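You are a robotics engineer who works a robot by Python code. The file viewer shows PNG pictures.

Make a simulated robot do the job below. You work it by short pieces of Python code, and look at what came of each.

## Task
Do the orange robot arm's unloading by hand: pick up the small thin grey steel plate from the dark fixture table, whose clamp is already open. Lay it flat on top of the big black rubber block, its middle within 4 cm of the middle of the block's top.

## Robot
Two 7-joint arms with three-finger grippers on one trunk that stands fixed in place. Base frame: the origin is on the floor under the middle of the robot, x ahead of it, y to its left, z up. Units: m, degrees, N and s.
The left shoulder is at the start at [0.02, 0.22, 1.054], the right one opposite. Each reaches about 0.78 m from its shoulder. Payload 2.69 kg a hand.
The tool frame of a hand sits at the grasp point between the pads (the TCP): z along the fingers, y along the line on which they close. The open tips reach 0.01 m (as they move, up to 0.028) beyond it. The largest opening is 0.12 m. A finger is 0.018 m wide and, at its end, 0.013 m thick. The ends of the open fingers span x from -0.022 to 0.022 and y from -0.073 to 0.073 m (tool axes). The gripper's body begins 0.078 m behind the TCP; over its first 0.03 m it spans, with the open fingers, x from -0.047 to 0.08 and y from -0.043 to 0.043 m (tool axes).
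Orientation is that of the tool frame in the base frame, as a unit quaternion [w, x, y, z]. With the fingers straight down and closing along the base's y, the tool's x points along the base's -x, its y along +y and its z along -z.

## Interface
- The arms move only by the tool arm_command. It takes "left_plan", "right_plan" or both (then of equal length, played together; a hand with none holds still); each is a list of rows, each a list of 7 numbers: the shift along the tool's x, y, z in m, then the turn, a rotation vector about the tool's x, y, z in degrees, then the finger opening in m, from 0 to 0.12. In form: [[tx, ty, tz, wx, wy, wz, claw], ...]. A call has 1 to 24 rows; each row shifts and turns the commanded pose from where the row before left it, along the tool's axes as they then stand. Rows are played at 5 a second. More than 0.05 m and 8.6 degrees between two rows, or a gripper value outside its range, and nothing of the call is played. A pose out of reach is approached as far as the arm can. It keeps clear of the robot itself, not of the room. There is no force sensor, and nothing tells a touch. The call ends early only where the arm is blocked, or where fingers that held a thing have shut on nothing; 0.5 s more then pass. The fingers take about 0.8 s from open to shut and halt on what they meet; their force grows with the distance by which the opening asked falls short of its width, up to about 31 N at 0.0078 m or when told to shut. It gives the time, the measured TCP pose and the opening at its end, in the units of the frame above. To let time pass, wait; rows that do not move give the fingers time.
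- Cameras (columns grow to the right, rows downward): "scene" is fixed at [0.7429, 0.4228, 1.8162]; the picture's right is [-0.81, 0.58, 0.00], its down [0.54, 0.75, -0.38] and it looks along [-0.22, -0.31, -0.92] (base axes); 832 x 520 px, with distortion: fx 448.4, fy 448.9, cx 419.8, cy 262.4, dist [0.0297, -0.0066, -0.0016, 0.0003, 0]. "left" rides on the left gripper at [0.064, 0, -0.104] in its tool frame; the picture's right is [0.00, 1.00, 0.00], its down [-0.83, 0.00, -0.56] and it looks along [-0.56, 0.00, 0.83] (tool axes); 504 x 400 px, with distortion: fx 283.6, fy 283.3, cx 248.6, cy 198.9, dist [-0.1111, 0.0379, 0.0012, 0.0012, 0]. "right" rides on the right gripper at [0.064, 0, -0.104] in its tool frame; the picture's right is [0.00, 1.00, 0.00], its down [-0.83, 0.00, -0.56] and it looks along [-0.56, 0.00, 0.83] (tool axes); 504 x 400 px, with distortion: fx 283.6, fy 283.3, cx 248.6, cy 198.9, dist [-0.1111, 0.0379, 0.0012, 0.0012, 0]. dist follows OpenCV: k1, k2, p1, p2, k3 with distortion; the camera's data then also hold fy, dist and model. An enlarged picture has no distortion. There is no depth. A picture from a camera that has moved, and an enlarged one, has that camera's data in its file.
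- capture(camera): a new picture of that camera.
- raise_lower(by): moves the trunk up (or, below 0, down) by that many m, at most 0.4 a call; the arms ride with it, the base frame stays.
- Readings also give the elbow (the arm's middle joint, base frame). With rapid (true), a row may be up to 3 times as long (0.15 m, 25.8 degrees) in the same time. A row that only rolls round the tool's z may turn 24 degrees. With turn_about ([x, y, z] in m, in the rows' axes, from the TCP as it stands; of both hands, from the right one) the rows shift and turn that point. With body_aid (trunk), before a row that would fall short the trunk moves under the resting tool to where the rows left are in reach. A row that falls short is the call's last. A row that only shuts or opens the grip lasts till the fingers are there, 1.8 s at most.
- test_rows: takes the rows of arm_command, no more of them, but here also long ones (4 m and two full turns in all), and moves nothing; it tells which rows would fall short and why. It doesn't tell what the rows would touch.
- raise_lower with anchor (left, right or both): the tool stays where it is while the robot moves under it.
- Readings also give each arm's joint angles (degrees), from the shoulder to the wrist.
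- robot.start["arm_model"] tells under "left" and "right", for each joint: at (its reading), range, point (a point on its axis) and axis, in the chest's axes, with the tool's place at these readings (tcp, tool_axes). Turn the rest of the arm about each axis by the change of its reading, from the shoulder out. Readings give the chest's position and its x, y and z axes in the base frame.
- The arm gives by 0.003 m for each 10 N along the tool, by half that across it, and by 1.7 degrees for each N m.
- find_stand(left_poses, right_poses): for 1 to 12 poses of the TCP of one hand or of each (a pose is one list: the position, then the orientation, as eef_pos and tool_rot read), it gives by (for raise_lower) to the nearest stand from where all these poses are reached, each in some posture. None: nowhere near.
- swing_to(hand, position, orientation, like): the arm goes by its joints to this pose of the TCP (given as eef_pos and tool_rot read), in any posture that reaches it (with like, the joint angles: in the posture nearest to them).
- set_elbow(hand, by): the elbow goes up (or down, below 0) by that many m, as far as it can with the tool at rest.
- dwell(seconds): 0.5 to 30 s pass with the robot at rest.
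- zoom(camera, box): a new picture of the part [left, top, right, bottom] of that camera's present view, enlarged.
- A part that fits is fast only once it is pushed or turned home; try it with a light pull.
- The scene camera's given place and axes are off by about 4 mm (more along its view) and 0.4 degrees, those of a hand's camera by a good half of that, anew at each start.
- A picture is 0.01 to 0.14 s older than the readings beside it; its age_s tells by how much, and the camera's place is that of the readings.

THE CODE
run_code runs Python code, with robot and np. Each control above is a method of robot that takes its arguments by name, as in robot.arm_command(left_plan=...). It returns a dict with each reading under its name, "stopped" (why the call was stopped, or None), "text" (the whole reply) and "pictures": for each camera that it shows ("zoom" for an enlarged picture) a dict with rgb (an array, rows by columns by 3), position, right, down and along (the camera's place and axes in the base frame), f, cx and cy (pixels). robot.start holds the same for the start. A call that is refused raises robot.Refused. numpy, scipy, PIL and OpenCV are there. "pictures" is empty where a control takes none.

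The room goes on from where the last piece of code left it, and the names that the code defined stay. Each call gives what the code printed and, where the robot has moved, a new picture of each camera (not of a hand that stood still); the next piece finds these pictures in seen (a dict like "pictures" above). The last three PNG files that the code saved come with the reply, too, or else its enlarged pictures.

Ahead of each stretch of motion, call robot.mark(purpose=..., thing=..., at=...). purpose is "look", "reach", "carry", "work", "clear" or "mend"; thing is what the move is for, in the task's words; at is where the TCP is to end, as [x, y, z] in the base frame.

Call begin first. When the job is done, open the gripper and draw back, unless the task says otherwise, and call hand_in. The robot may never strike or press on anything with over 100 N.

Request:
begin()

```text
The code runs in /workdir/runs/start0.
time: 0.0
left_eef_pos: [0.32, 0.2496, 1.1759]
left_tool_rot: [0.001, 0.001, 1.0, 0.0]
left_gripper_width: 0.12
left_joint angles: [169.6, 40.5, 62.6, 83.4, -44.3, -114.6, 41.0]
left_elbow: [0.1271, 0.3896, 1.2618]
right_eef_pos: [0.2753, -0.0621, 1.1858]
right_tool_rot: [0.0, 0.0, 1.0, 0.0]
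right_gripper_width: 0.1204
right_joint angles: [169.6, 16.8, 72.1, 81.0, -29.0, -105.2, 62.3]
right_elbow: [0.1438, -0.2797, 1.3122]
trunk travel left (down, up): [-0.416, 0.022]
chest position: [0.0003, -0.0001, 1.0595]
chest axes: [[0.9721, -0.0004, -0.2346], [0.0004, 1.0, 0.0], [0.2346, -0.0001, 0.9721]]
at 0 s; pictures: scene, right, left
```

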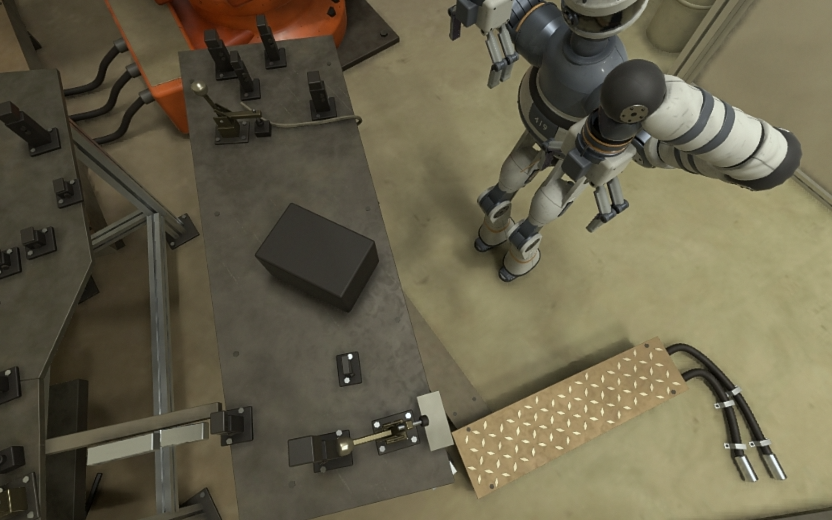

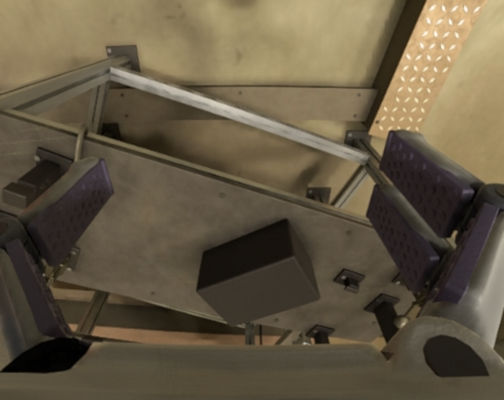

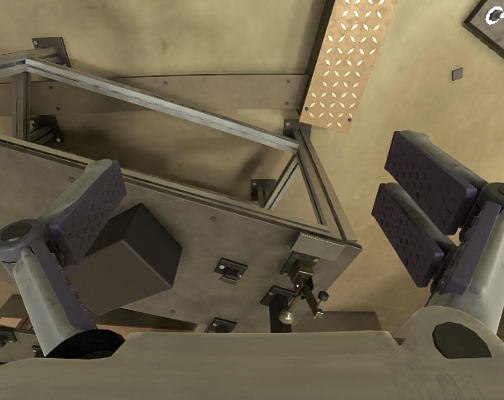

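```python
import pprint
from PIL import Image
s=robot.start
print({k:v for k,v in s.items() if k not in ('pictures','text')})
for c,p in s['pictures'].items():
    print(c,{k:v for k,v in p.items() if k!='rgb'})
z1=robot.zoom(camera='scene',box=[350,365,490,475])['pictures']['zoom']
z2=robot.zoom(camera='left',box=[255,205,375,325])['pictures']['zoom']
z3=robot.zoom(camera='scene',box=[235,185,395,325])['pictures']['zoom']
print({k:v for k,v in z1.items() if k!='rgb'}, z1['rgb'].shape)
```

```text
{'stopped': None, 'time': 0.0, 'left_eef_pos': [0.32, 0.2496, 1.1759], 'left_tool_rot': [0.001, 0.001, 1.0, 0.0], 'left_gripper_width': 0.12, 'left_joint angles': [169.6, 40.5, 62.6, 83.4, -44.3, -114.6, 41.0], 'left_elbow': [0.1271, 0.3896, 1.2618], 'right_eef_pos': [0.2753, -0.0621, 1.1858], 'right_tool_rot': [0.0, 0.0, 1.0, 0.0], 'right_gripper_width': 0.1204, 'right_joint angles': [169.6, 16.8, 72.1, 81.0, -29.0, -105.2, 62.3], 'right_elbow': [0.1438, -0.2797, 1.3122], 'trunk travel left (down, up)': [-0.416, 0.022], 'chest position': [0.0003, -0.0001, 1.0595], 'chest axes': [[0.9721, -0.0004, -0.2346], [0.0004, 1.0, 0.0], [0.2346, -0.0001, 0.9721]], 'arm_model': {'left': {'at': [169.6, 40.52, 62.58, 83.43, -44.29, -114.59, 40.98], 'range': [[-66.0, 170.0], [-23.0, 147.0], [-147.0, 147.0], [2.0, 144.0], [-164.0, 164.0], [-115.0, 115.0], [-172.0, 172.0]], 'point': [[0.02, 0.1542, 0.0], [0.02, 0.2202, 0.0], [0.032, 0.277, 0.0653], [0.0758, 0.3903, 0.2314], [0.1268, 0.3595, 0.2996], [0.2308, 0.2506, 0.4032], [0.2438, 0.2506, 0.3497]], 'axis': [[0.0, -1.0, 0.0], [-0.9836, 0.0, 0.1806], [-0.1373, -0.6497, -0.7477], [0.819, 0.3501, -0.4546], [-0.5692, 0.596, -0.5664], [-0.637, -0.7552, -0.1546], [-0.236, 0.0001, 0.9718]], 'slides': [False, False, False, False, False, False, False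], 'tcp': [0.2828, 0.2505, 0.189], 'tool_axes': [[-0.9718, -0.0004, -0.236], [-0.0004, 1.0, -0.0002], [0.236, -0.0001, -0.9718]]}, 'right': {'at': [169.6, 16.82, 72.08, 80.97, -29.02, -105.2, 62.28], 'range': [[-66.0, 170.0], [-23.0, 147.0], [-147.0, 147.0], [2.0, 144.0], [-164.0, 164.0], [-115.0, 115.0], [-172.0, 172.0]], 'point': [[0.02, -0.1542, 0.0], [0.02, -0.2202, 0.0], [0.0351, -0.2455, 0.0822], [0.0803, -0.2787, 0.2803], [0.1159, -0.2174, 0.3366], [0.1844, -0.0613, 0.4025], [0.1973, -0.0613, 0.349]], 'axis': [[0.0, -1.0, 0.0], [0.9836, 0.0, -0.1806], [0.1729, -0.2894, 0.9415], [-0.9198, 0.2945, 0.2594], [0.3751, 0.8541, 0.3604], [0.8603, -0.4655, 0.2078], [0.2348, 0.0, -0.972]], 'slides': [False, False, False, False, False, False, False], 'tcp': [0.2362, -0.0613, 0.1882], 'tool_axes': [[-0.972, 0.0003, -0.2348], [0.0003, 1.0, 0.0001], [0.2348, 0.0, -0.972]]}}}
scene {'position': array([0.7429, 0.4228, 1.8162]), 'right': array([-0.8138,  0.5811,  0.    ]), 'down': array([ 0.5366,  0.7515, -0.3837]), 'along': array([-0.223 , -0.3123, -0.9234]), 'f': 448.4, 'cx': 419.8, 'cy': 262.4, 'fy': 448.9, 'dist': array([ 0.0297, -0.0066, -0.0016,  0.0003,  0.    ]), 'model': 'radial', 'age_s': 0.018}
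right {'position': array([ 0.2107, -0.0604,  1.2904]), 'right': array([-4.e-03,  1.e+00,  2.e-04]), 'down': array([0.8313, 0.0032, 0.5558]), 'along': array([ 0.5558,  0.0024, -0.8313]), 'f': 283.6, 'cx': 248.6, 'cy': 198.9, 'fy': 283.3, 'dist': array([-0.1111,  0.0379,  0.0012,  0.0012,  0.    ]), 'model': 'radial', 'age_s': 0.021}
left {'position': array([0.2553, 0.2514, 1.2795]), 'right': array([ 4.6e-03,  1.0e+00, -1.0e-04]), 'down': array([ 0.8308, -0.0037,  0.5567]), 'along': array([ 0.5567, -0.0027, -0.8308]), 'f': 283.6, 'cx': 248.6, 'cy': 198.9, 'fy': 283.3, 'dist': array([-0.1111,  0.0379,  0.0012,  0.0012,  0.    ]), 'model': 'radial', 'age_s': 0.024}
{'position': array([0.7429, 0.4228, 1.8162]), 'right': array([-0.8138,  0.5811,  0.    ]), 'down': array([ 0.5366,  0.7515, -0.3837]), 'along': array([-0.223 , -0.3123, -0.9234]), 'f': 2129.8, 'cx': 414.9, 'cy': -486.5, 'age_s': 0.018} (518, 832, 3)
at 0 s; pictures: 002_zoom.png, 003_zoom.png, 004_zoom.png
```

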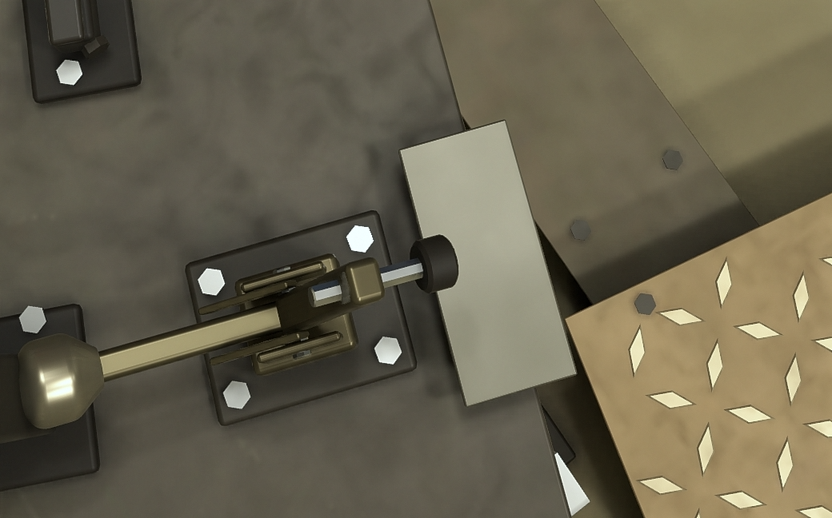

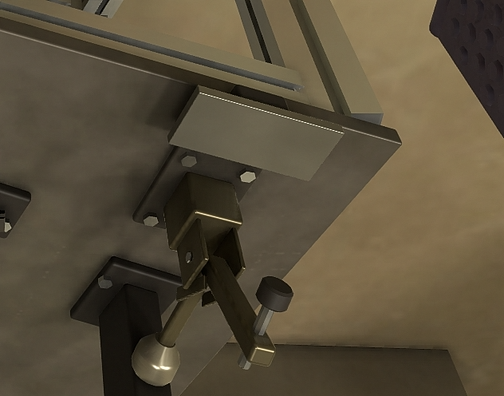

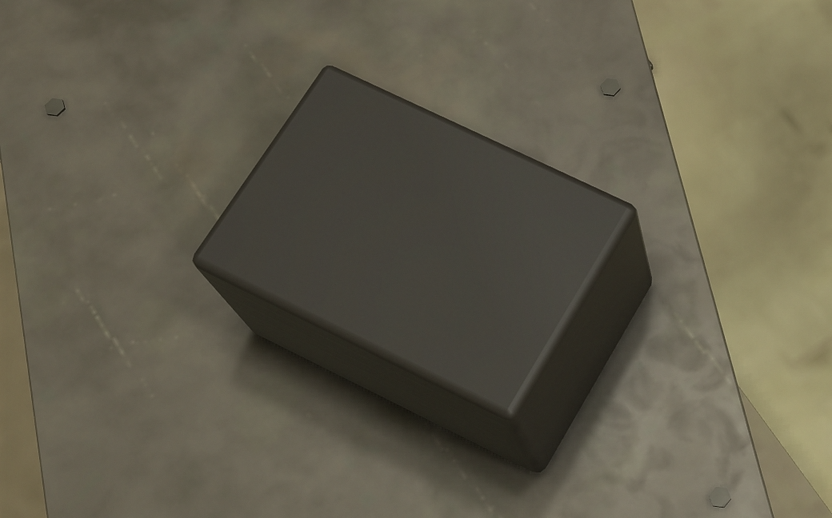

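```python
import cv2
def ray(p,u,v):
    if 'dist' in p and p.get('dist') is not None:
        K=np.array([[p['f'],0,p['cx']],[0,p.get('fy',p['f']),p['cy']],[0,0,1]])
        x,y=cv2.undistortPoints(np.array([[[u,v]]],float),K,np.array(p['dist'],float))[0,0]
    else:
        x=(u-p['cx'])/p['f'];y=(v-p['cy'])/p.get('fy',p['f'])
    d=np.array(p['along'])+x*np.array(p['right'])+y*np.array(p['down'])
    return np.array(p['position']),d/np.linalg.norm(d)
def tri(*obs):
    A=np.zeros((3,3));b=np.zeros(3);rs=[]
    for p,u,v in obs:
        o,d=ray(p,u,v);M=np.eye(3)-np.outer(d,d);A+=M;b+=M@o;rs.append((o,M))
    X=np.linalg.solve(A,b)
    return X,[round(float(np.linalg.norm(M@(X-o))),4) for o,M in rs]
def onz(p,u,v,z):
    o,d=ray(p,u,v);return o+d*(z-o[2])/d[2]
def proj(p,X):
    X=np.array(X)-p['position'];c=np.array([X@p['right'],X@p['down'],X@p['along']])
    K=np.array([[p['f'],0,p['cx']],[0,p.get('fy',p['f']),p['cy']],[0,0,1]])
    return cv2.projectPoints(c[None],np.zeros(3),np.zeros(3),K,np.array(p.get('dist',np.zeros(5)),float))[0][0,0]
np.set_printoptions(precision=4,suppress=True)
for n,a,b in [('A',(400,151),(168,141)),('B',(505,121),(199,91)),('C',(576,375),(343,131)),('D',(467,405),(309,181)),('pad',(437,263),(274,292)),('ball',(60,382),(156,359)),('bolt',(387,350),(248,176)),('bolt',(359,238),(189,160)),('bolt',(211,281),(151,220)),('armend',(364,281),(262,353))]:
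    print(n,tri((z1,*a),(z2,*b)))
z4=robot.zoom(camera='right',box=[185,205,335,335])['pictures']['zoom']
z5=robot.zoom(camera='left',box=[50,190,200,330])['pictures']['zoom']
z6=robot.zoom(camera='left',box=[285,215,355,275])['pictures']['zoom']
```

```text
A (array([0.6885, 0.3385, 0.8317]), [0.0024, 0.0024])
B (array([0.6428, 0.3551, 0.8328]), [0.0023, 0.0023])
C (array([0.6805, 0.4571, 0.8308]), [0.0019, 0.0019])
D (array([0.7254, 0.4401, 0.8338]), [0.0025, 0.0025])
pad (array([0.707 , 0.39  , 0.9397]), [0.0019, 0.0019])
ball (array([0.8556, 0.3364, 0.8859]), [0.0021, 0.0021])
bolt (array([0.7405, 0.4025, 0.8146]), [0.003, 0.003])
bolt (array([0.7238, 0.3576, 0.8149]), [0.0033, 0.0033])
bolt (array([0.7876, 0.3345, 0.8145]), [0.0034, 0.0034])
armend (array([0.7339, 0.3809, 0.9623]), [0.0028, 0.0028])
at 0 s; pictures: 005_zoom.png, 006_zoom.png, 007_zoom.png
```

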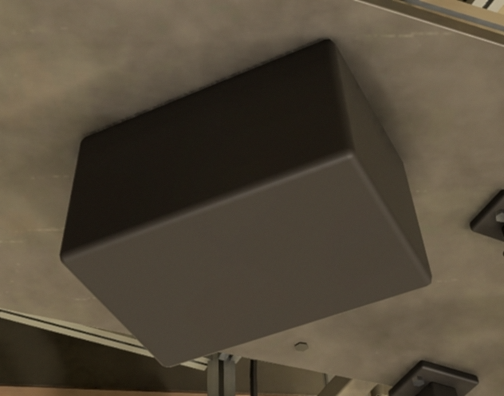

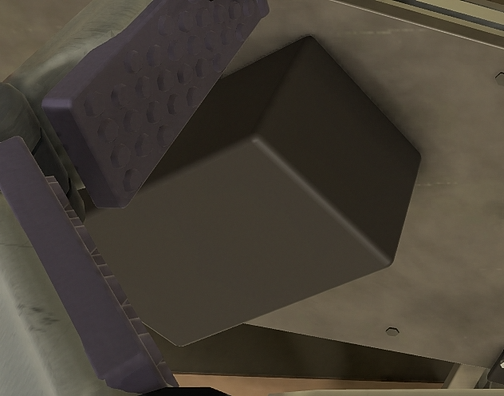

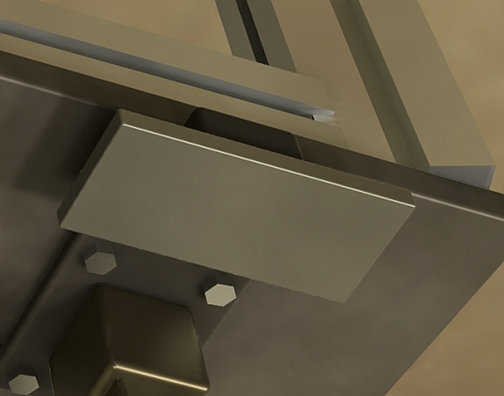

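```python
P={}
for n,a,b in [('A',(400,151),(59,227)),('B',(505,121),(122,124)),('C',(576,375),(415,207)),('D',(467,405),(345,303))]:
    P[n],e=tri((z1,*a),(z6,*b));print(n,P[n],e)
pc=sum(P.values())/4;print(pc,np.linalg.norm(P['A']-P['B']),np.linalg.norm(P['C']-P['B']),np.linalg.norm(P['C']-P['D']),np.linalg.norm(P['A']-P['D']))
L=(P['C']-P['B']+P['D']-P['A']);print(np.degrees(np.arctan2(L[1],L[0])))
for dz in (0,.004,.006,.008,.01): print(dz,proj(z6,P['B']-[0,0,dz]),proj(z6,P['C']-[0,0,dz]))
B={}
for n,obs in [('t1',[(z3,328,65),(z4,61,260)]),('t2',[(z3,636,207),(z4,352,153),(z5,255,138)]),('t3',[(z3,513,416),(z4,432,282),(z5,392,264)]),('t4',[(z3,192,260),(z4,166,368),(z5,180,346)]),('b2',[(z3,652,282),(z4,331,39),(z5,311,35)]),('b3',[(z3,541,472),(z4,402,163),(z5,421,156)]),('bolt',[(z3,720,497),(z5,502,78)])]:
    B[n],e=tri(*obs);print(n,B[n],e)
bc=sum(B[k] for k in('t1','t2','t3','t4'))/4;print(bc)
for uv in [(187,124),(200,107),(293,135),(303,160)]:
    print(onz(z6,*uv,0.80),onz(z6,*uv,0.81))
print('edge',onz(z1,430,0,.8),onz(z1,565,518,.8),onz(z6,0,77,.8),onz(z6,504,222,.8))
z7=robot.zoom(camera='scene',box=[405,380,470,460])['pictures']['zoom']
z8=robot.zoom(camera='right',box=[330,220,450,345])['pictures']['zoom']
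```

```text
A [0.6886 0.3385 0.8339] [0.0023, 0.0023]
B [0.643  0.3552 0.8342] [0.0023, 0.0023]
C [0.6806 0.457  0.8331] [0.0019, 0.0019]
D [0.7254 0.4402 0.8339] [0.0027, 0.0027]
[0.6844 0.3978 0.8338] 0.04860612369528066 0.10856373601234004 0.04779878912099998 0.10810582986667858
69.93319888120108
0 [114.9929 125.8646] [409.0546 208.5173]
0.004 [113.1413 117.6892] [405.6674 200.1807]
0.006 [112.2234 113.6361] [403.9876 196.0463]
0.008 [111.3105 109.6056] [402.3169 191.9343]
0.01 [110.4028 105.5978] [400.6553 187.8445]
t1 [ 0.6796 -0.1647  0.9278] [0.0011, 0.0011]
t2 [0.5805 0.0256 0.9233] [0.0039, 0.0022, 0.0055]
t3 [0.7072 0.0933 0.9216] [0.0036, 0.0022, 0.0053]
t4 [ 0.81   -0.0961  0.9222] [0.0046, 0.0025, 0.0064]
b2 [0.5803 0.0255 0.8088] [0.0036, 0.0024, 0.0053]
b3 [0.7073 0.0928 0.8086] [0.0036, 0.0019, 0.0051]
bolt [0.6238 0.1702 0.8059] [0.0032, 0.0032]
[ 0.6943 -0.0355  0.9237]
[0.672 0.388 0.8  ] [0.6634 0.3851 0.81  ]
[0.6644 0.3916 0.8   ] [0.6558 0.3886 0.81  ]
[0.6772 0.4254 0.8   ] [0.6684 0.4218 0.81  ]
[0.6889 0.4307 0.8   ] [0.6798 0.427  0.81  ]
edge [0.6362 0.2856 0.8   ] [0.7178 0.4993 0.8   ] [0.6508 0.322  0.8   ] [0.719  0.5077 0.8   ]
at 0 s; pictures: 008_zoom.png, 009_zoom.png
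```

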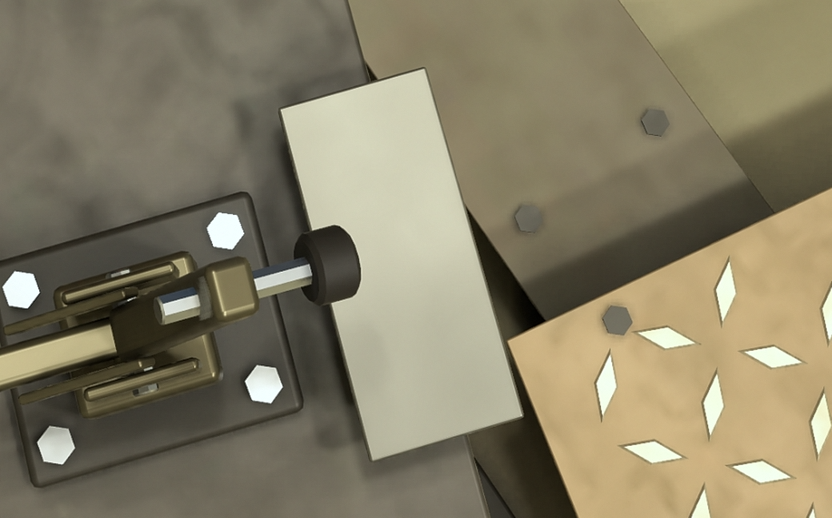

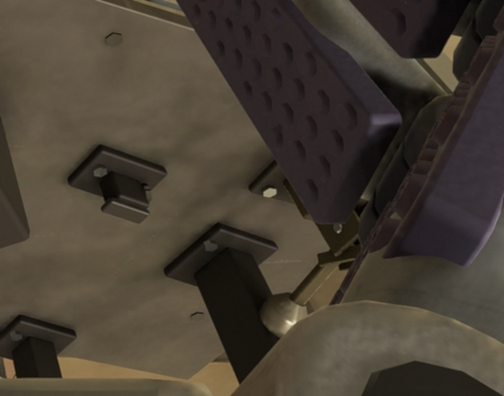

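```python
from scipy.spatial.transform import Rotation as Rot
def quat(R):
    q=Rot.from_matrix(R).as_quat();return [float(q[3]),*map(float,q[:3])]
def mat(q): return Rot.from_quat([q[1],q[2],q[3],q[0]]).as_matrix()
R0=np.diag([-1.,1,-1])
def orient(yaw,tilt,roll=0):
    # fingers point down and, by tilt, toward heading yaw
    return Rot.from_euler('z',yaw,degrees=True).as_matrix()@Rot.from_euler('y',-tilt,degrees=True).as_matrix()@Rot.from_euler('x',roll,degrees=True).as_matrix()@R0
Lh=np.array([np.cos(np.radians(70)),np.sin(np.radians(70)),0]);Nh=np.array([Lh[1],-Lh[0],0]);Z=np.array([0,0,1.])
def fs(*poses):
    r=robot.find_stand(left_poses=[[*map(float,p),*quat(R)] for p,R in poses]);return r['text']
for t in (0,10,15,20,30):
    print('opt2',t,fs((pc-0.04*Lh+0.018*Z,orient(70,t))))
for t in (15,25,35,45):
    print('opt1',t,fs((pc-0.008*Nh+0.008*Z,orient(-20,t))))
for yaw in (70,30,0,-22):
  for t in (10,15,20):
    h=np.array([np.cos(np.radians(yaw)),np.sin(np.radians(yaw)),0])
    print('place',yaw,t,fs((bc-0.04*h+0.03*Z,orient(yaw,t))))
robot.zoom(camera='scene',box=[540,90,680,240]);robot.zoom(camera='scene',box=[430,0,560,100]);
```

```text
opt2 0 by: None
opt2 10 by: None
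opt2 15 by: None
opt2 20 by: None
opt2 30 by: None
opt1 15 by: None
opt1 25 by: None
opt1 35 by: None
opt1 45 by: -0.1
place 70 10 by: None
place 70 15 by: None
place 70 20 by: None
place 30 10 by: None
place 30 15 by: None
place 30 20 by: None
place 0 10 by: None
place 0 15 by: None
place 0 20 by: None
place -22 10 by: None
place -22 15 by: None
place -22 20 by: None
at 0 s; pictures: scene, 031_zoom.png, 032_zoom.png
```

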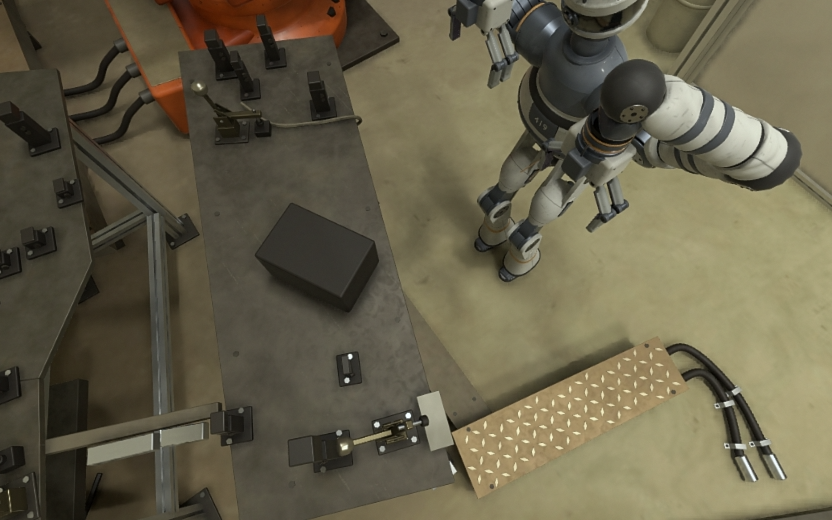

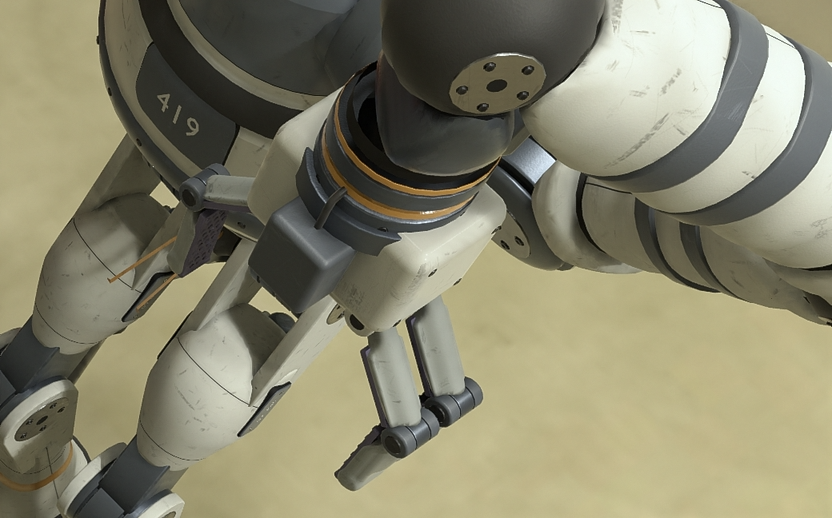

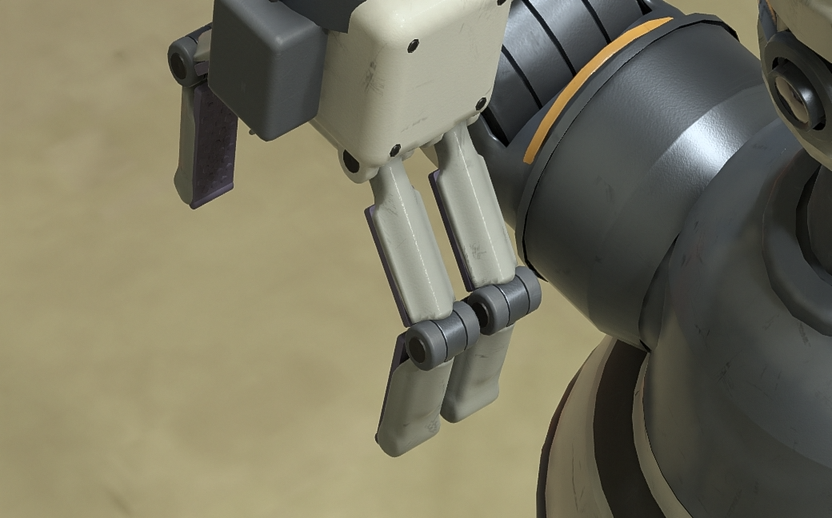

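```python
for yaw in (-20,0,15,40,55,70):
    print('plate',yaw,[(t,fs((pc+0.005*Z-0.01*Nh,orient(yaw,t)))[4:]) for t in (30,35,40,45,50,60,70,80,90)])
for yaw in (-60,-40,-20,0,28):
    h=np.array([np.cos(np.radians(yaw)),np.sin(np.radians(yaw)),0])
    print('block',yaw,[(t,fs((bc+0.018*Z-0.025*h,orient(yaw,t)))[4:]) for t in (25,30,35,40,45,50,60,70,80,90)])
```

```text
plate -20 [(30, 'None'), (35, 'None'), (40, 'None'), (45, '-0.1'), (50, '-0.1'), (60, '-0.1'), (70, '-0.2'), (80, '-0.2'), (90, '-0.3')]
plate 0 [(30, 'None'), (35, '-0.1'), (40, '-0.1'), (45, '-0.1'), (50, '-0.1'), (60, '-0.1'), (70, '-0.1'), (80, '-0.1'), (90, '-0.1')]
plate 15 [(30, 'None'), (35, '-0.1'), (40, '-0.1'), (45, '-0.1'), (50, '-0.1'), (60, '-0.1'), (70, '-0.1'), (80, '-0.1'), (90, '-0.1')]
plate 40 [(30, 'None'), (35, 'None'), (40, '-0.1'), (45, '-0.1'), (50, '-0.1'), (60, '-0.2'), (70, '-0.2'), (80, '-0.2'), (90, '-0.2')]
plate 55 [(30, 'None'), (35, 'None'), (40, 'None'), (45, '-0.1'), (50, '-0.1'), (60, '-0.2'), (70, '-0.2'), (80, '-0.3'), (90, '-0.3')]
plate 70 [(30, 'None'), (35, 'None'), (40, 'None'), (45, 'None'), (50, 'None'), (60, 'None'), (70, '-0.2'), (80, '-0.3'), (90, '-0.3')]
block -60 [(25, 'None'), (30, 'None'), (35, 'None'), (40, 'None'), (45, 'None'), (50, 'None'), (60, 'None'), (70, '-0.1'), (80, '-0.1'), (90, '-0.2')]
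block -40 [(25, 'None'), (30, 'None'), (35, 'None'), (40, 'None'), (45, 'None'), (50, '-0.1'), (60, '-0.1'), (70, '-0.1'), (80, '-0.1'), (90, '-0.2')]
block -20 [(25, 'None'), (30, 'None'), (35, 'None'), (40, 'None'), (45, '-0.1'), (50, '-0.1'), (60, '-0.1'), (70, '-0.1'), (80, '-0.1'), (90, '-0.1')]
block 0 [(25, 'None'), (30, 'None'), (35, 'None'), (40, 'None'), (45, 'None'), (50, '-0.1'), (60, '-0.1'), (70, '-0.1'), (80, '0.0'), (90, '-0.1')]
block 28 [(25, 'None'), (30, 'None'), (35, 'None'), (40, 'None'), (45, 'None'), (50, 'None'), (60, 'None'), (70, 'None'), (80, 'None'), (90, 'None')]
at 0 s; pictures: scene
```

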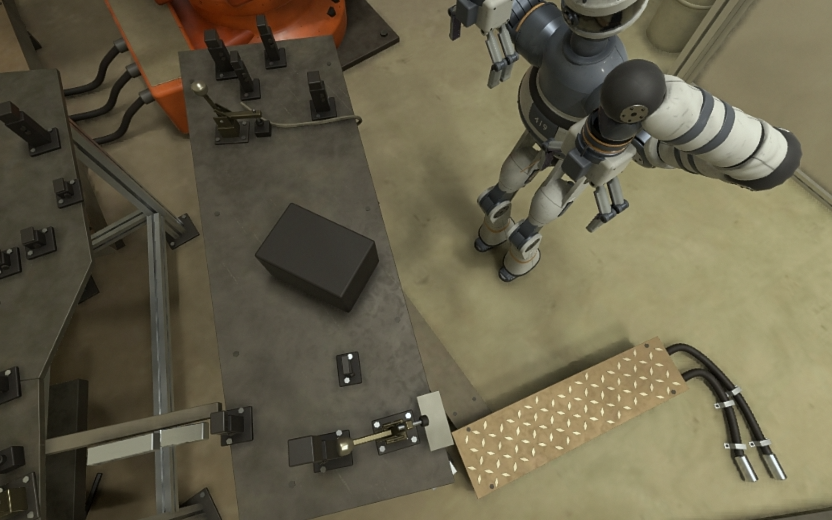

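```python
def by(p,R):
    return robot.find_stand(left_poses=[[*map(float,p),*quat(R)]])['by']
R=orient(0,60)
for zw in (1.15,1.05,0.95,0.85,0.75):
    out=[]
    for xw in np.arange(0.54,0.70,0.01):
        p=np.array([xw,0.22,zw])+0.2204*R[:,2]
        b=by(p,R);out.append((round(float(xw),2),b))
        if b is None:break
    print(zw,out)
za=robot.zoom(camera='left',box=[0,140,160,370])['pictures']['zoom']
zb=robot.zoom(camera='left',box=[350,115,504,345])['pictures']['zoom']
```

```text
1.15 [(0.54, 0.0), (0.55, -0.1), (0.56, None)]
1.05 [(0.54, -0.1), (0.55, -0.1), (0.56, -0.1), (0.57, -0.1), (0.58, -0.1), (0.59, None)]
0.95 [(0.54, -0.2), (0.55, -0.2), (0.56, -0.2), (0.57, -0.2), (0.58, -0.2), (0.59, -0.2), (0.6, None)]
0.85 [(0.54, -0.3), (0.55, -0.3), (0.56, -0.3), (0.57, -0.3), (0.58, -0.3), (0.59, -0.3), (0.6, -0.3), (0.61, -0.3), (0.62, -0.3), (0.63, None)]
0.75 [(0.54, -0.3), (0.55, -0.3), (0.56, -0.4), (0.57, -0.4), (0.58, -0.4), (0.59, -0.4), (0.6, -0.4), (0.61, -0.4), (0.62, -0.4), (0.63, -0.4), (0.64, -0.4), (0.65, -0.4), (0.66, None)]
at 0 s; pictures: scene, 178_zoom.png, 179_zoom.png
```

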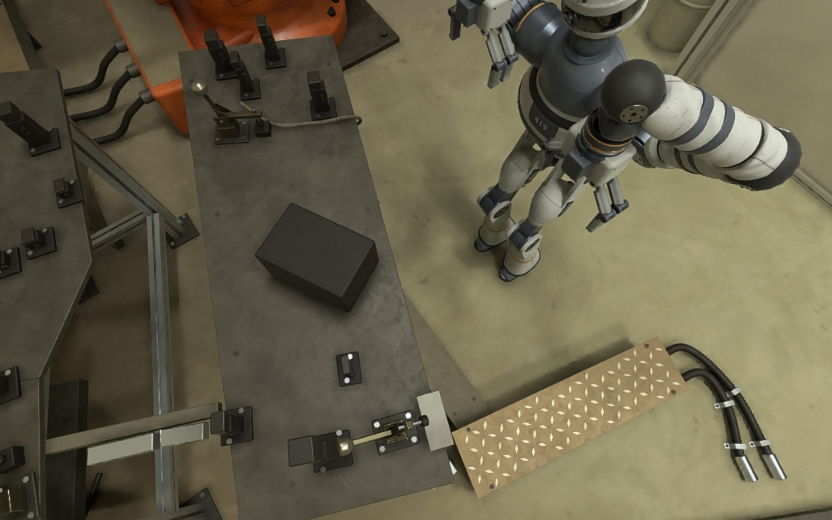

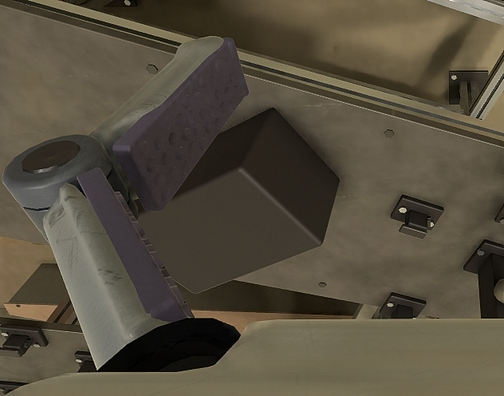

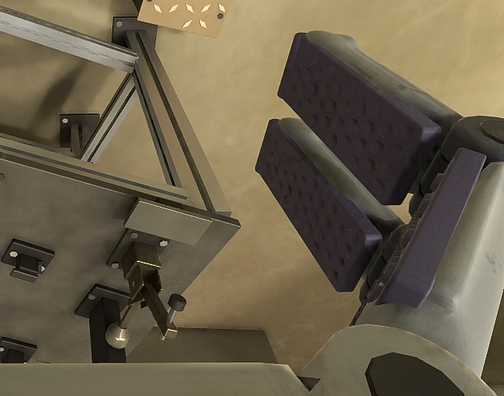

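```python
TH=48
Rg=orient(-20,TH)
tip=0.016
# lowest corner of the single finger's pad: 2 mm above the plate's underside, 3 mm short of its middle
corner=np.array([pc[0],pc[1],0.828])-0.003*Nh
pg=corner-Rg@np.array([0.009,0,tip])
ppre=pg-0.06*Rg[:,2]
Rp=orient(-20,TH)
pp=pg+(bc-pc)+[0,0,0.008+0.004]
print(pg,ppre,pp)
print(fs((pg,Rg),(ppre,Rg)),fs((pp,Rp)),fs((pp+0.03*Z-0.01*Nh,Rp)),fs((pp-0.005*Nh,Rp)),fs((pp-0.01*Nh,Rp)))
def rows_from(poses,p0,Ra,claw):
    rows=[];p=np.array(p0,float);R=Ra
    for i,(q,Rq) in enumerate(poses):
        t=R.T@(q-p);w=Rot.from_matrix(R.T@Rq).as_rotvec(degrees=True)
        rows.append([*map(float,t),*map(float,w),float(claw[i] if np.ndim(claw) else claw)]);p,R=np.array(q),Rq
    return rows
def ease(n):
    s=np.arange(1,n+1)/n;return (1-np.cos(np.pi*s))/2
def line(p0,Ra,p1,Rb,n):
    w=Rot.from_matrix(Ra.T@Rb).as_rotvec()
    return [(np.array(p0)+(np.array(p1)-p0)*s,Ra@Rot.from_rotvec(w*s).as_matrix()) for s in ease(n)]
def pose(r): return np.array(r['left_eef_pos']),mat(r['left_tool_rot'])
# finger pad corners in tool frame, from the hand camera
p0,Rs=pose(s)
def tool_on_y(z,u,v,y,p0,Rs):
    o,d=ray(z,u,v);o=Rs.T@(o-p0);d=Rs.T@d;return o+d*(y-o[1])/d[1]
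for uv in [(234,40),(248,92),(131,150),(160,209)]: print('single',tool_on_y(za,*uv,-0.06,p0,Rs))
for uv in [(296,35),(278,94),(270,120),(256,168),(423,133),(385,203),(365,238),(337,291)]: print('double',tool_on_y(zb,*uv,0.06,p0,Rs))
```

```text
[0.6761 0.4008 0.8454] [0.6342 0.416  0.8855] [ 0.686  -0.0324  0.9474]
by: -0.1 by: None by: None by: -0.1 by: -0.1
single [ 0.007  -0.06    0.0148]
single [-0.0106 -0.06    0.0142]
single [ 0.008 -0.06  -0.036]
single [-0.0083 -0.06   -0.0362]
double [0.0256 0.06   0.0026]
double [0.0094 0.06   0.0026]
double [0.0014 0.06   0.0027]
double [-0.0147  0.06    0.0024]
double [ 0.026   0.06   -0.0429]
double [ 0.0112  0.06   -0.0428]
double [ 0.0022  0.06   -0.0425]
double [-0.0132  0.06   -0.0424]
at 0 s; pictures: scene
```

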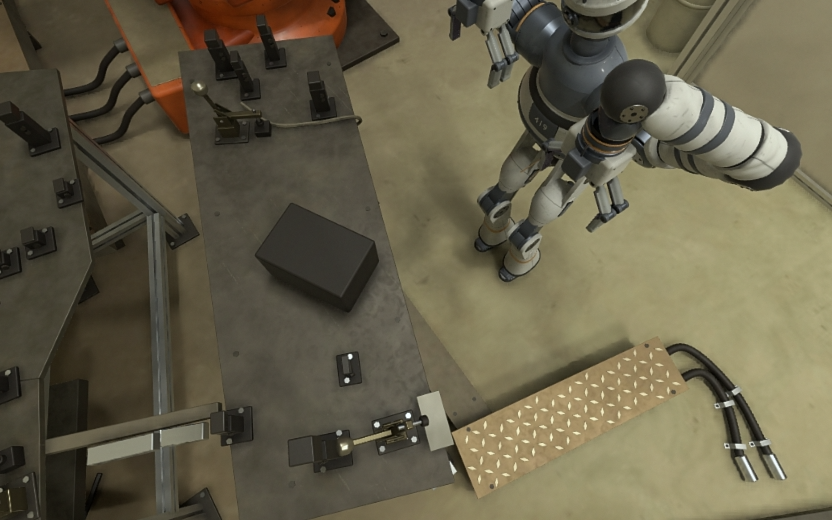

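```python
TH=52
Rg=orient(-20,TH)
pg=corner-Rg@np.array([0.009,0,tip])
ppre=pg-0.05*Rg[:,2]
pp=pg+(bc-pc)+[0,0,0.012]
chk=fs((pg,Rg),(ppre,Rg),(pp,Rg),(pp+0.025*Z-0.008*Nh,Rg));print(pg,ppre,pp,chk)
if chk=='by: -0.1':
    robot.mark(purpose='reach',thing='small thin grey steel plate',at=[*map(float,pg)])
    r=robot.raise_lower(by=-0.1);print(r['text'])
    p,R=pose(r)
    rows=rows_from(line(p,R,ppre,Rg,15),p,R,0.12)
    print(np.abs(rows).max(0))
    print(robot.test_rows(left_plan=rows)['text'])
```

```text
[0.6749 0.4012 0.8449] [0.6379 0.4147 0.8757] [ 0.6849 -0.032   0.9469] by: -0.1
time: 1.8
left_eef_pos: [0.3775, 0.2493, 0.9853]
left_tool_rot: [-0.128, -0.001, 0.992, -0.002]
left_gripper_width: 0.12
left_joint angles: [169.9, 41.0, 64.0, 83.8, -44.6, -115.0, 41.8]
left_elbow: [0.2169, 0.3917, 1.1201]
right_eef_pos: [0.2898, -0.0609, 1.0708]
right_tool_rot: [-0.029, 0.002, 1.0, 0.0]
right_gripper_width: 0.1204
right_joint angles: [169.7, 19.5, 96.5, 84.1, -37.7, -114.1, 80.0]
right_elbow: [0.2347, -0.2924, 1.164]
trunk travel left (down, up): [-0.316, 0.122]
chest position: [0.0403, -0.001, 0.9526]
chest axes: [[0.8718, 0.0, -0.4898], [0.0, 1.0, 0.0], [0.4898, 0.0, 0.8718]]
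the left hand was carried 0.057 m aside
the right hand was carried 0.016 m aside
[0.0232 0.0223 0.0182 0.6904 6.8933 2.1185 0.12  ]
every row is in reach
at 2 s; pictures: scene, right, left
```

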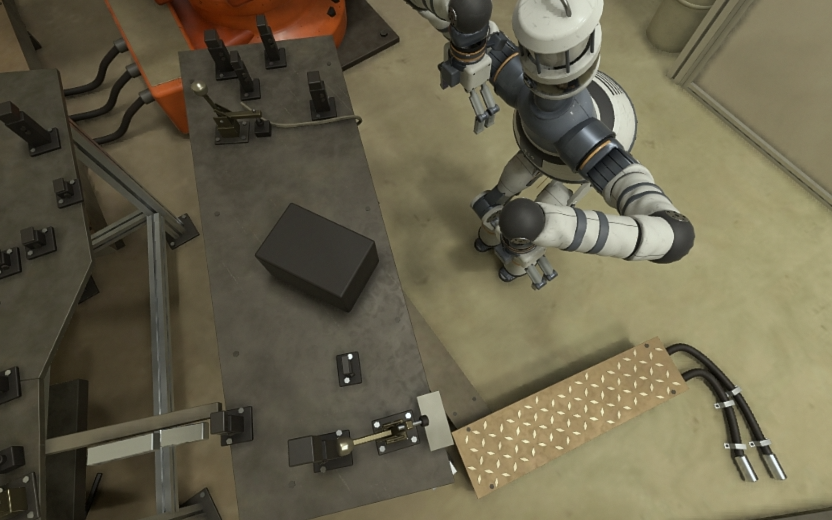

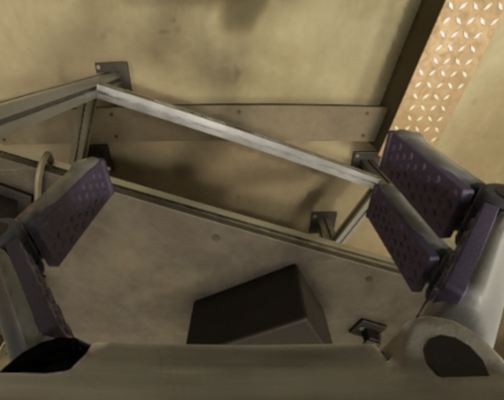

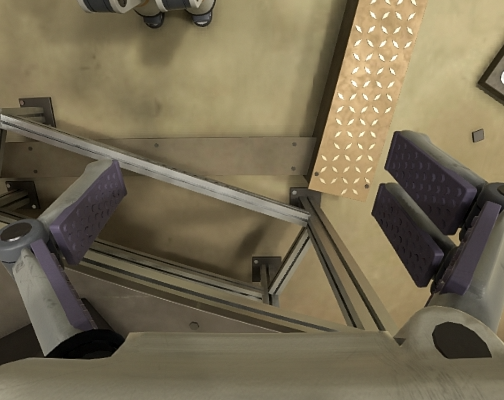

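```python
r=robot.arm_command(left_plan=rows);print(r['text'])
cp,cR=ppre.copy(),Rg.copy()
p1,R1=pose(r);print(p1-ppre,Rot.from_matrix(Rg.T@R1).as_rotvec(degrees=True))
y1=robot.zoom(camera='left',box=[130,140,370,330])['pictures']['zoom']
y2=robot.zoom(camera='scene',box=[390,360,520,470])['pictures']['zoom']
```

```text
time: 5.3
left_eef_pos: [0.6364, 0.4161, 0.8719]
left_tool_rot: [0.429, 0.159, 0.886, -0.076]
left_gripper_width: 0.12
left_joint angles: [136.0, 64.0, 77.6, 69.3, -67.3, -45.7, -21.8]
left_elbow: [0.2072, 0.4692, 0.9793]
right_eef_pos: [0.2893, -0.0614, 1.0694]
right_tool_rot: [-0.029, 0.002, 1.0, 0.001]
right_gripper_width: 0.1204
right_joint angles: [169.5, 19.6, 96.4, 84.3, -37.7, -113.9, 79.9]
right_elbow: [0.2373, -0.2922, 1.1639]
left joints allow a turn about the tool's z of: [150.0, -260.0]
trunk travel left (down, up): [-0.316, 0.122]
chest position: [0.0402, -0.001, 0.953]
chest axes: [[0.8722, 0.0, -0.4892], [0.0, 1.0, 0.0001], [0.4892, 0.0, 0.8722]]
[-0.0015  0.0014 -0.0038] [0.1733 0.3453 0.2638]
at 5 s; pictures: scene, left, 192_zoom.png, 193_zoom.png
```

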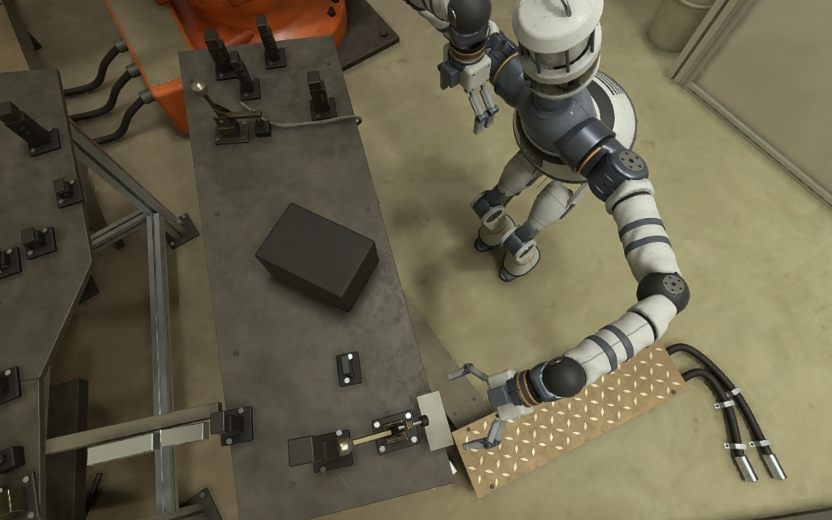

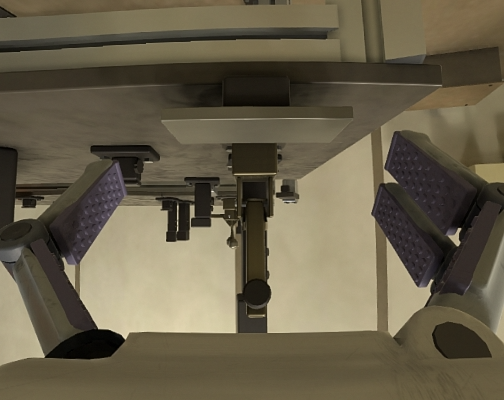

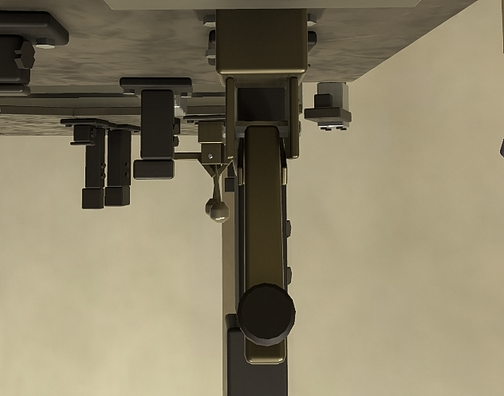

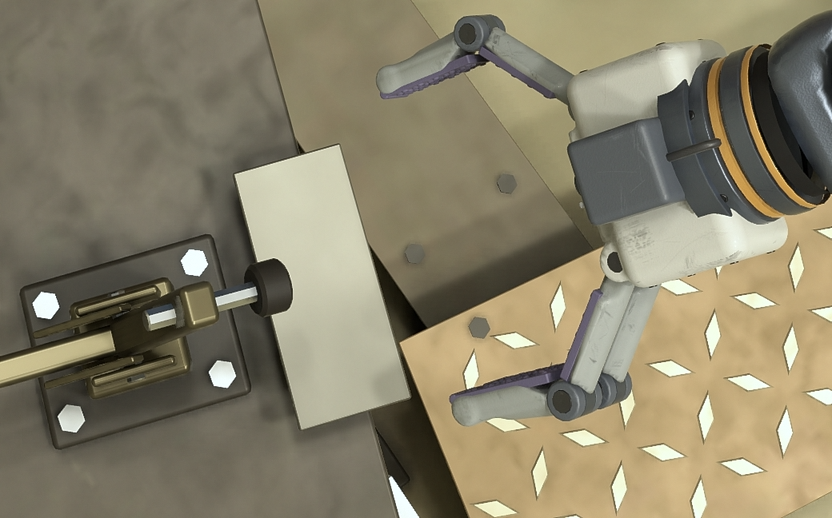

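```python
y3=robot.zoom(camera='left',box=[150,85,250,165])['pictures']['zoom']
y4=robot.zoom(camera='left',box=[270,85,370,165])['pictures']['zoom']
rr=robot.zoom(camera='scene',box=[405,360,505,458]);y5=rr['pictures']['zoom']
print(rr['text'])
print({k:v for k,v in y3.items() if k!='rgb'})
print(R1.T@(y3['position']-p1),R1.T@y3['right'],R1.T@y3['down'],R1.T@y3['along'])
```

```text
5.32 times; it has an f, cx and cy of its own
{'position': array([0.5228, 0.4581, 0.8874]), 'right': array([0.3473, 0.9377, 0.0063]), 'down': array([ 0.0714, -0.0331,  0.9969]), 'along': array([ 0.9351, -0.3458, -0.0784]), 'f': 1338.1, 'cx': 489.0, 'cy': 556.1, 'age_s': 0.027}
[ 0.063   0.     -0.1046] [-0.0038  1.     -0.0025] [-0.8305 -0.0045 -0.557 ] [-0.557  -0.0001  0.8306]
at 5 s; pictures: 195_zoom.png, 196_zoom.png, 197_zoom.png
```

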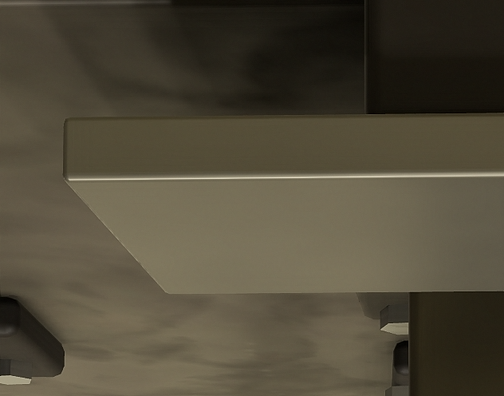

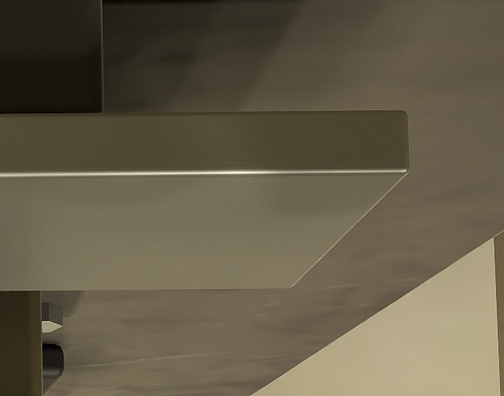

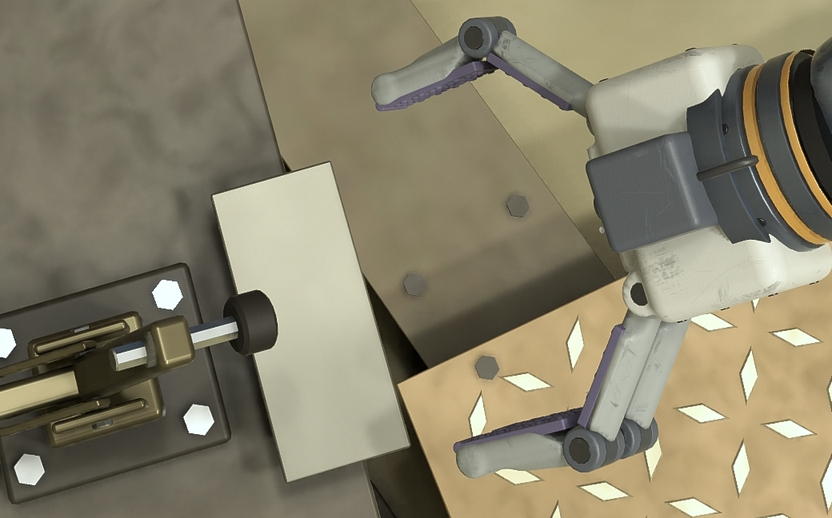

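```python
y6=robot.zoom(camera='left',box=[20,150,170,270])['pictures']['zoom']
y7=robot.zoom(camera='left',box=[355,120,504,240])['pictures']['zoom']
y8=robot.zoom(camera='left',box=[345,175,495,295])['pictures']['zoom']
```

```text
at 5 s; pictures: 198_zoom.png, 199_zoom.png, 200_zoom.png
```

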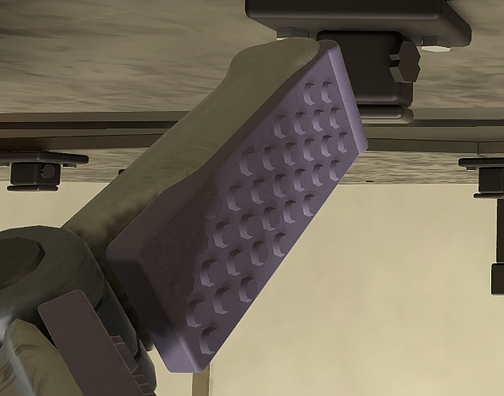

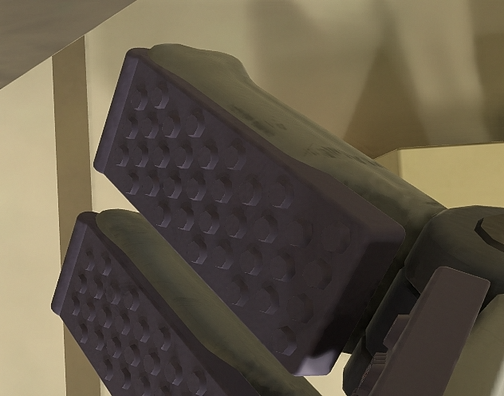

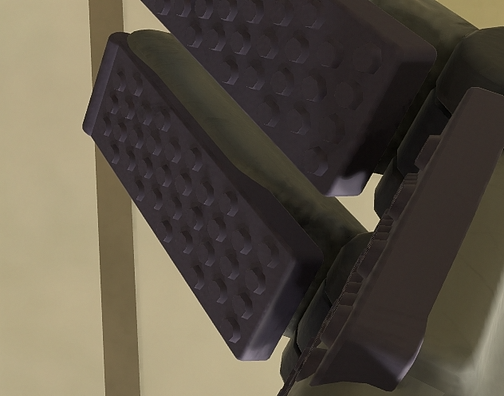

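```python
from scipy.optimize import least_squares
a_=np.array([-0.5563,0,0.831]);a_/=np.linalg.norm(a_)
Cn=np.column_stack([[0,1,0],np.cross(a_,[0,1,0]),a_]);cn=np.array([0.064,0,-0.104])
Sn=np.column_stack([y5['right'],y5['down'],y5['along']]);sn=np.array(y5['position'])
def pj(z,C,c,X):
    v=C.T@(np.array(X)-c);return np.array([z['cx']+z['f']*v[0]/v[2],z['cy']+z['f']*v[1]/v[2]])
rv=lambda w:Rot.from_rotvec(w).as_matrix()
def plate_pts(x):
    c=x[:3];l=np.array([np.cos(x[3]),np.sin(x[3]),0]);n=np.array([l[1],-l[0],0]);a,b,t=x[4]/2,x[5]/2,x[6]
    d={'A':c-a*l+b*n,'B':c-a*l-b*n,'C':c+a*l-b*n,'D':c+a*l+b*n}
    d['Bb']=d['B']-t*Z;d['Cb']=d['C']-t*Z;return d
def blk(x):
    c=x[:3];l=np.array([np.cos(x[3]),np.sin(x[3]),0]);n=np.array([l[1],-l[0],0]);a,b,t=x[4]/2,x[5]/2,x[6]
    d={'t4':c-a*l+b*n,'t1':c-a*l-b*n,'t2':c+a*l-b*n,'t3':c+a*l+b*n}
    for k in '1234': d['b'+k]=d['t'+k]-t*Z
    return d
pr0,Rr0=np.array(s['right_eef_pos']),mat(s['right_tool_rot'])
def res(x):
    Ch=rv(x[0:3])@Cn;ch=cn+x[3:6];S=rv(x[6:9])@Sn;sc=sn+x[9:12]
    D=plate_pts(x[12:19]);g1,g2,t1,t2=x[19:23]
    Rw=rv(x[23:26])@R1;pw=p1+x[26:29];Rw0=rv(x[29:32])@Rs;pw0=p0+x[32:35]
    K=blk(x[35:42]);Cr=Rr0@rv(x[42:45])@Cn;cr=pr0+Rr0@(cn+x[45:48])
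    e=[]
    for k,z,uv in [('B',y3,(64,180)),('Bb',y3,(64,118)),('A',y3,(166,294)),('C',y4,(409,172)),('Cb',y4,(408,110)),('D',y4,(293,288))]:
        e+=list((pj(z,Rw@Ch,pw+Rw@ch,D[k])-uv)/1.5)
    for k,uv in [('A',(211,195)),('B',(331,161)),('C',(410,447)),('D',(286,482))]: e+=list((pj(y5,S,sc,D[k])-uv)/1.0)
    for k,uv in [('A',(59,227)),('B',(122,124)),('C',(415,207)),('D',(345,303))]: e+=list((pj(z6,Rw0@Ch,pw0+Rw0@ch,D[k])-uv)/1.5)
    for X,z,uv in [((.009,-g1,t1),y6,(337,42)),((-.009,-g1,t1),y6,(368,149)),((.022,g2,t2),y7,(128,50)),((.004,g2,t2),y7,(93,167)),((-.004,g2,t2),y7,(78,213)),((-.022,g2,t2),y7,(51,309))]:
        e+=list((pj(z,Ch,ch,X)-uv)/3)
    for X,uv in [((-.009,-g1,t1),(380,110)),((-.022,g2,t2),(454,444))]: e+=list((pj(y5,S,sc,pw+Rw@np.array(X))-uv)/2)
    for k,uv in [('t1',(328,65)),('t2',(636,207)),('t3',(513,416)),('t4',(192,260)),('b2',(652,282)),('b3',(541,472))]: e+=list((pj(z3,S,sc,K[k])-uv)/3)
    for k,uv in [('t1',(61,260)),('t2',(352,153)),('t3',(432,282)),('t4',(166,368)),('b2',(331,39)),('b3',(402,163))]: e+=list((pj(z4,Cr,cr,K[k])-uv)/3)
    for k,uv in [('t2',(255,138)),('t3',(392,264)),('t4',(180,346)),('b2',(311,35)),('b3',(421,156))]: e+=list((pj(z5,Rw0@Ch,pw0+Rw0@ch,K[k])-uv)/3)
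    d=np.radians
    e+=list(x[0:3]/d(.25))+list(x[3:6]/.0025)+list(x[6:9]/d(.4))+list(x[9:12]/.005)+[(g1-.06)/.0005,(g2-.06)/.0005,(t1-.01)/.001,(t2-.01)/.001]
    e+=list(x[23:26]/d(.15))+list(x[26:29]/.0005)+list(x[29:32]/d(.15))+list(x[32:35]/.0005)+list(x[42:45]/d(.3))+list(x[45:48]/.0025)
    return np.array(e)
x0=np.zeros(48);x0[12:19]=[*pc,np.radians(70),.108,.048,.007];x0[19:23]=[.06,.06,.01,.01];x0[35:42]=[*bc,np.radians(118),.215,.145,.115]
f=least_squares(res,x0,x_scale=0.001);x=f.x;sd=np.sqrt(np.diag(np.linalg.inv(f.jac.T@f.jac)))
print(f.cost,np.round(f.fun,1))
print('hand',np.degrees(x[:3]),x[3:6],'scene',np.degrees(x[6:9]),x[9:12]);print('plate',x[12:19],np.degrees(x[15]),sd[12:19]);print('fing',x[19:23]);print('pose',np.degrees(x[23:26]),x[26:29])
print('block',x[35:42],np.degrees(x[38]),sd[35:42])
Rw=rv(x[23:26])@R1;pw=p1+x[26:29]
for k,v in plate_pts(x[12:19]).items(): print(k,Rw.T@(v-pw))
```

```text
6.925114594917414 [-0.4 -0.1  0.3 -0.2  0.4 -0.2  0.5  0.2 -0.4  0.2 -0.4 -0.   0.5 -0.6
 -0.7 -0.1 -0.  -0.5  0.3  1.   0.3  0.2  0.   0.1  0.9 -0.3 -0.8  0.1
 -0.1  0.1  0.  -0.4  0.1 -0.1 -0.1  0.2  0.2  0.4 -0.2 -0.2  0.1  0.5
 -0.4 -0.4 -0.3  0.1 -0.   0.3 -0.2  0.3  0.2 -0.3  0.2 -0.   0.4  0.3
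  0.1 -0.1 -0.  -0.1  0.1  0.2  0.3 -0.5 -0.1  0.2  0.  -0.  -0.3 -0.3
 -0.2  0.2 -0.4  0.3 -0.3  0.2  0.1 -0.1 -0.3 -0.4  1.  -0.3 -0.6  0.6
  0.5 -0.6  0.8  0.5  0.1 -0.6  0.3  0.4 -0.3 -0.   0.4 -0.1 -0.2  0.1
 -0.2 -0.1  0.1 -0.3  0.2 -0.1  0.1  0.2 -0.4  0.5 -0.4  0.1  0.4  0.3]
hand [-0.0843 -0.092   0.2459] [-0.0006 -0.0016  0.0015] scene [ 0.2048 -0.2353  0.3175] [ 0.0027  0.0004 -0.0032]
plate [0.692  0.399  0.829  1.2217 0.1094 0.0491 0.0075] 70.00101313551167 [0.0008 0.0007 0.0007 0.0034 0.0004 0.0003 0.0002]
fing [0.0602 0.0602 0.0097 0.01  ]
pose [ 0.0655 -0.0195 -0.0301] [ 0.     -0.0001 -0.0001]
block [ 0.7023 -0.037   0.9161  2.0638  0.2168  0.1451  0.1152] 118.24718381713447 [0.0018 0.0016 0.0021 0.0052 0.0015 0.0012 0.0019]
A [-0.018  -0.0514  0.0915]
B [ 0.0125 -0.0517  0.053 ]
C [0.0131 0.0578 0.0527]
D [-0.0173  0.0581  0.0912]
Bb [ 0.0184 -0.0517  0.0577]
Cb [0.019  0.0578 0.0574]
at 5 s; pictures: none, as the robot has not moved
```

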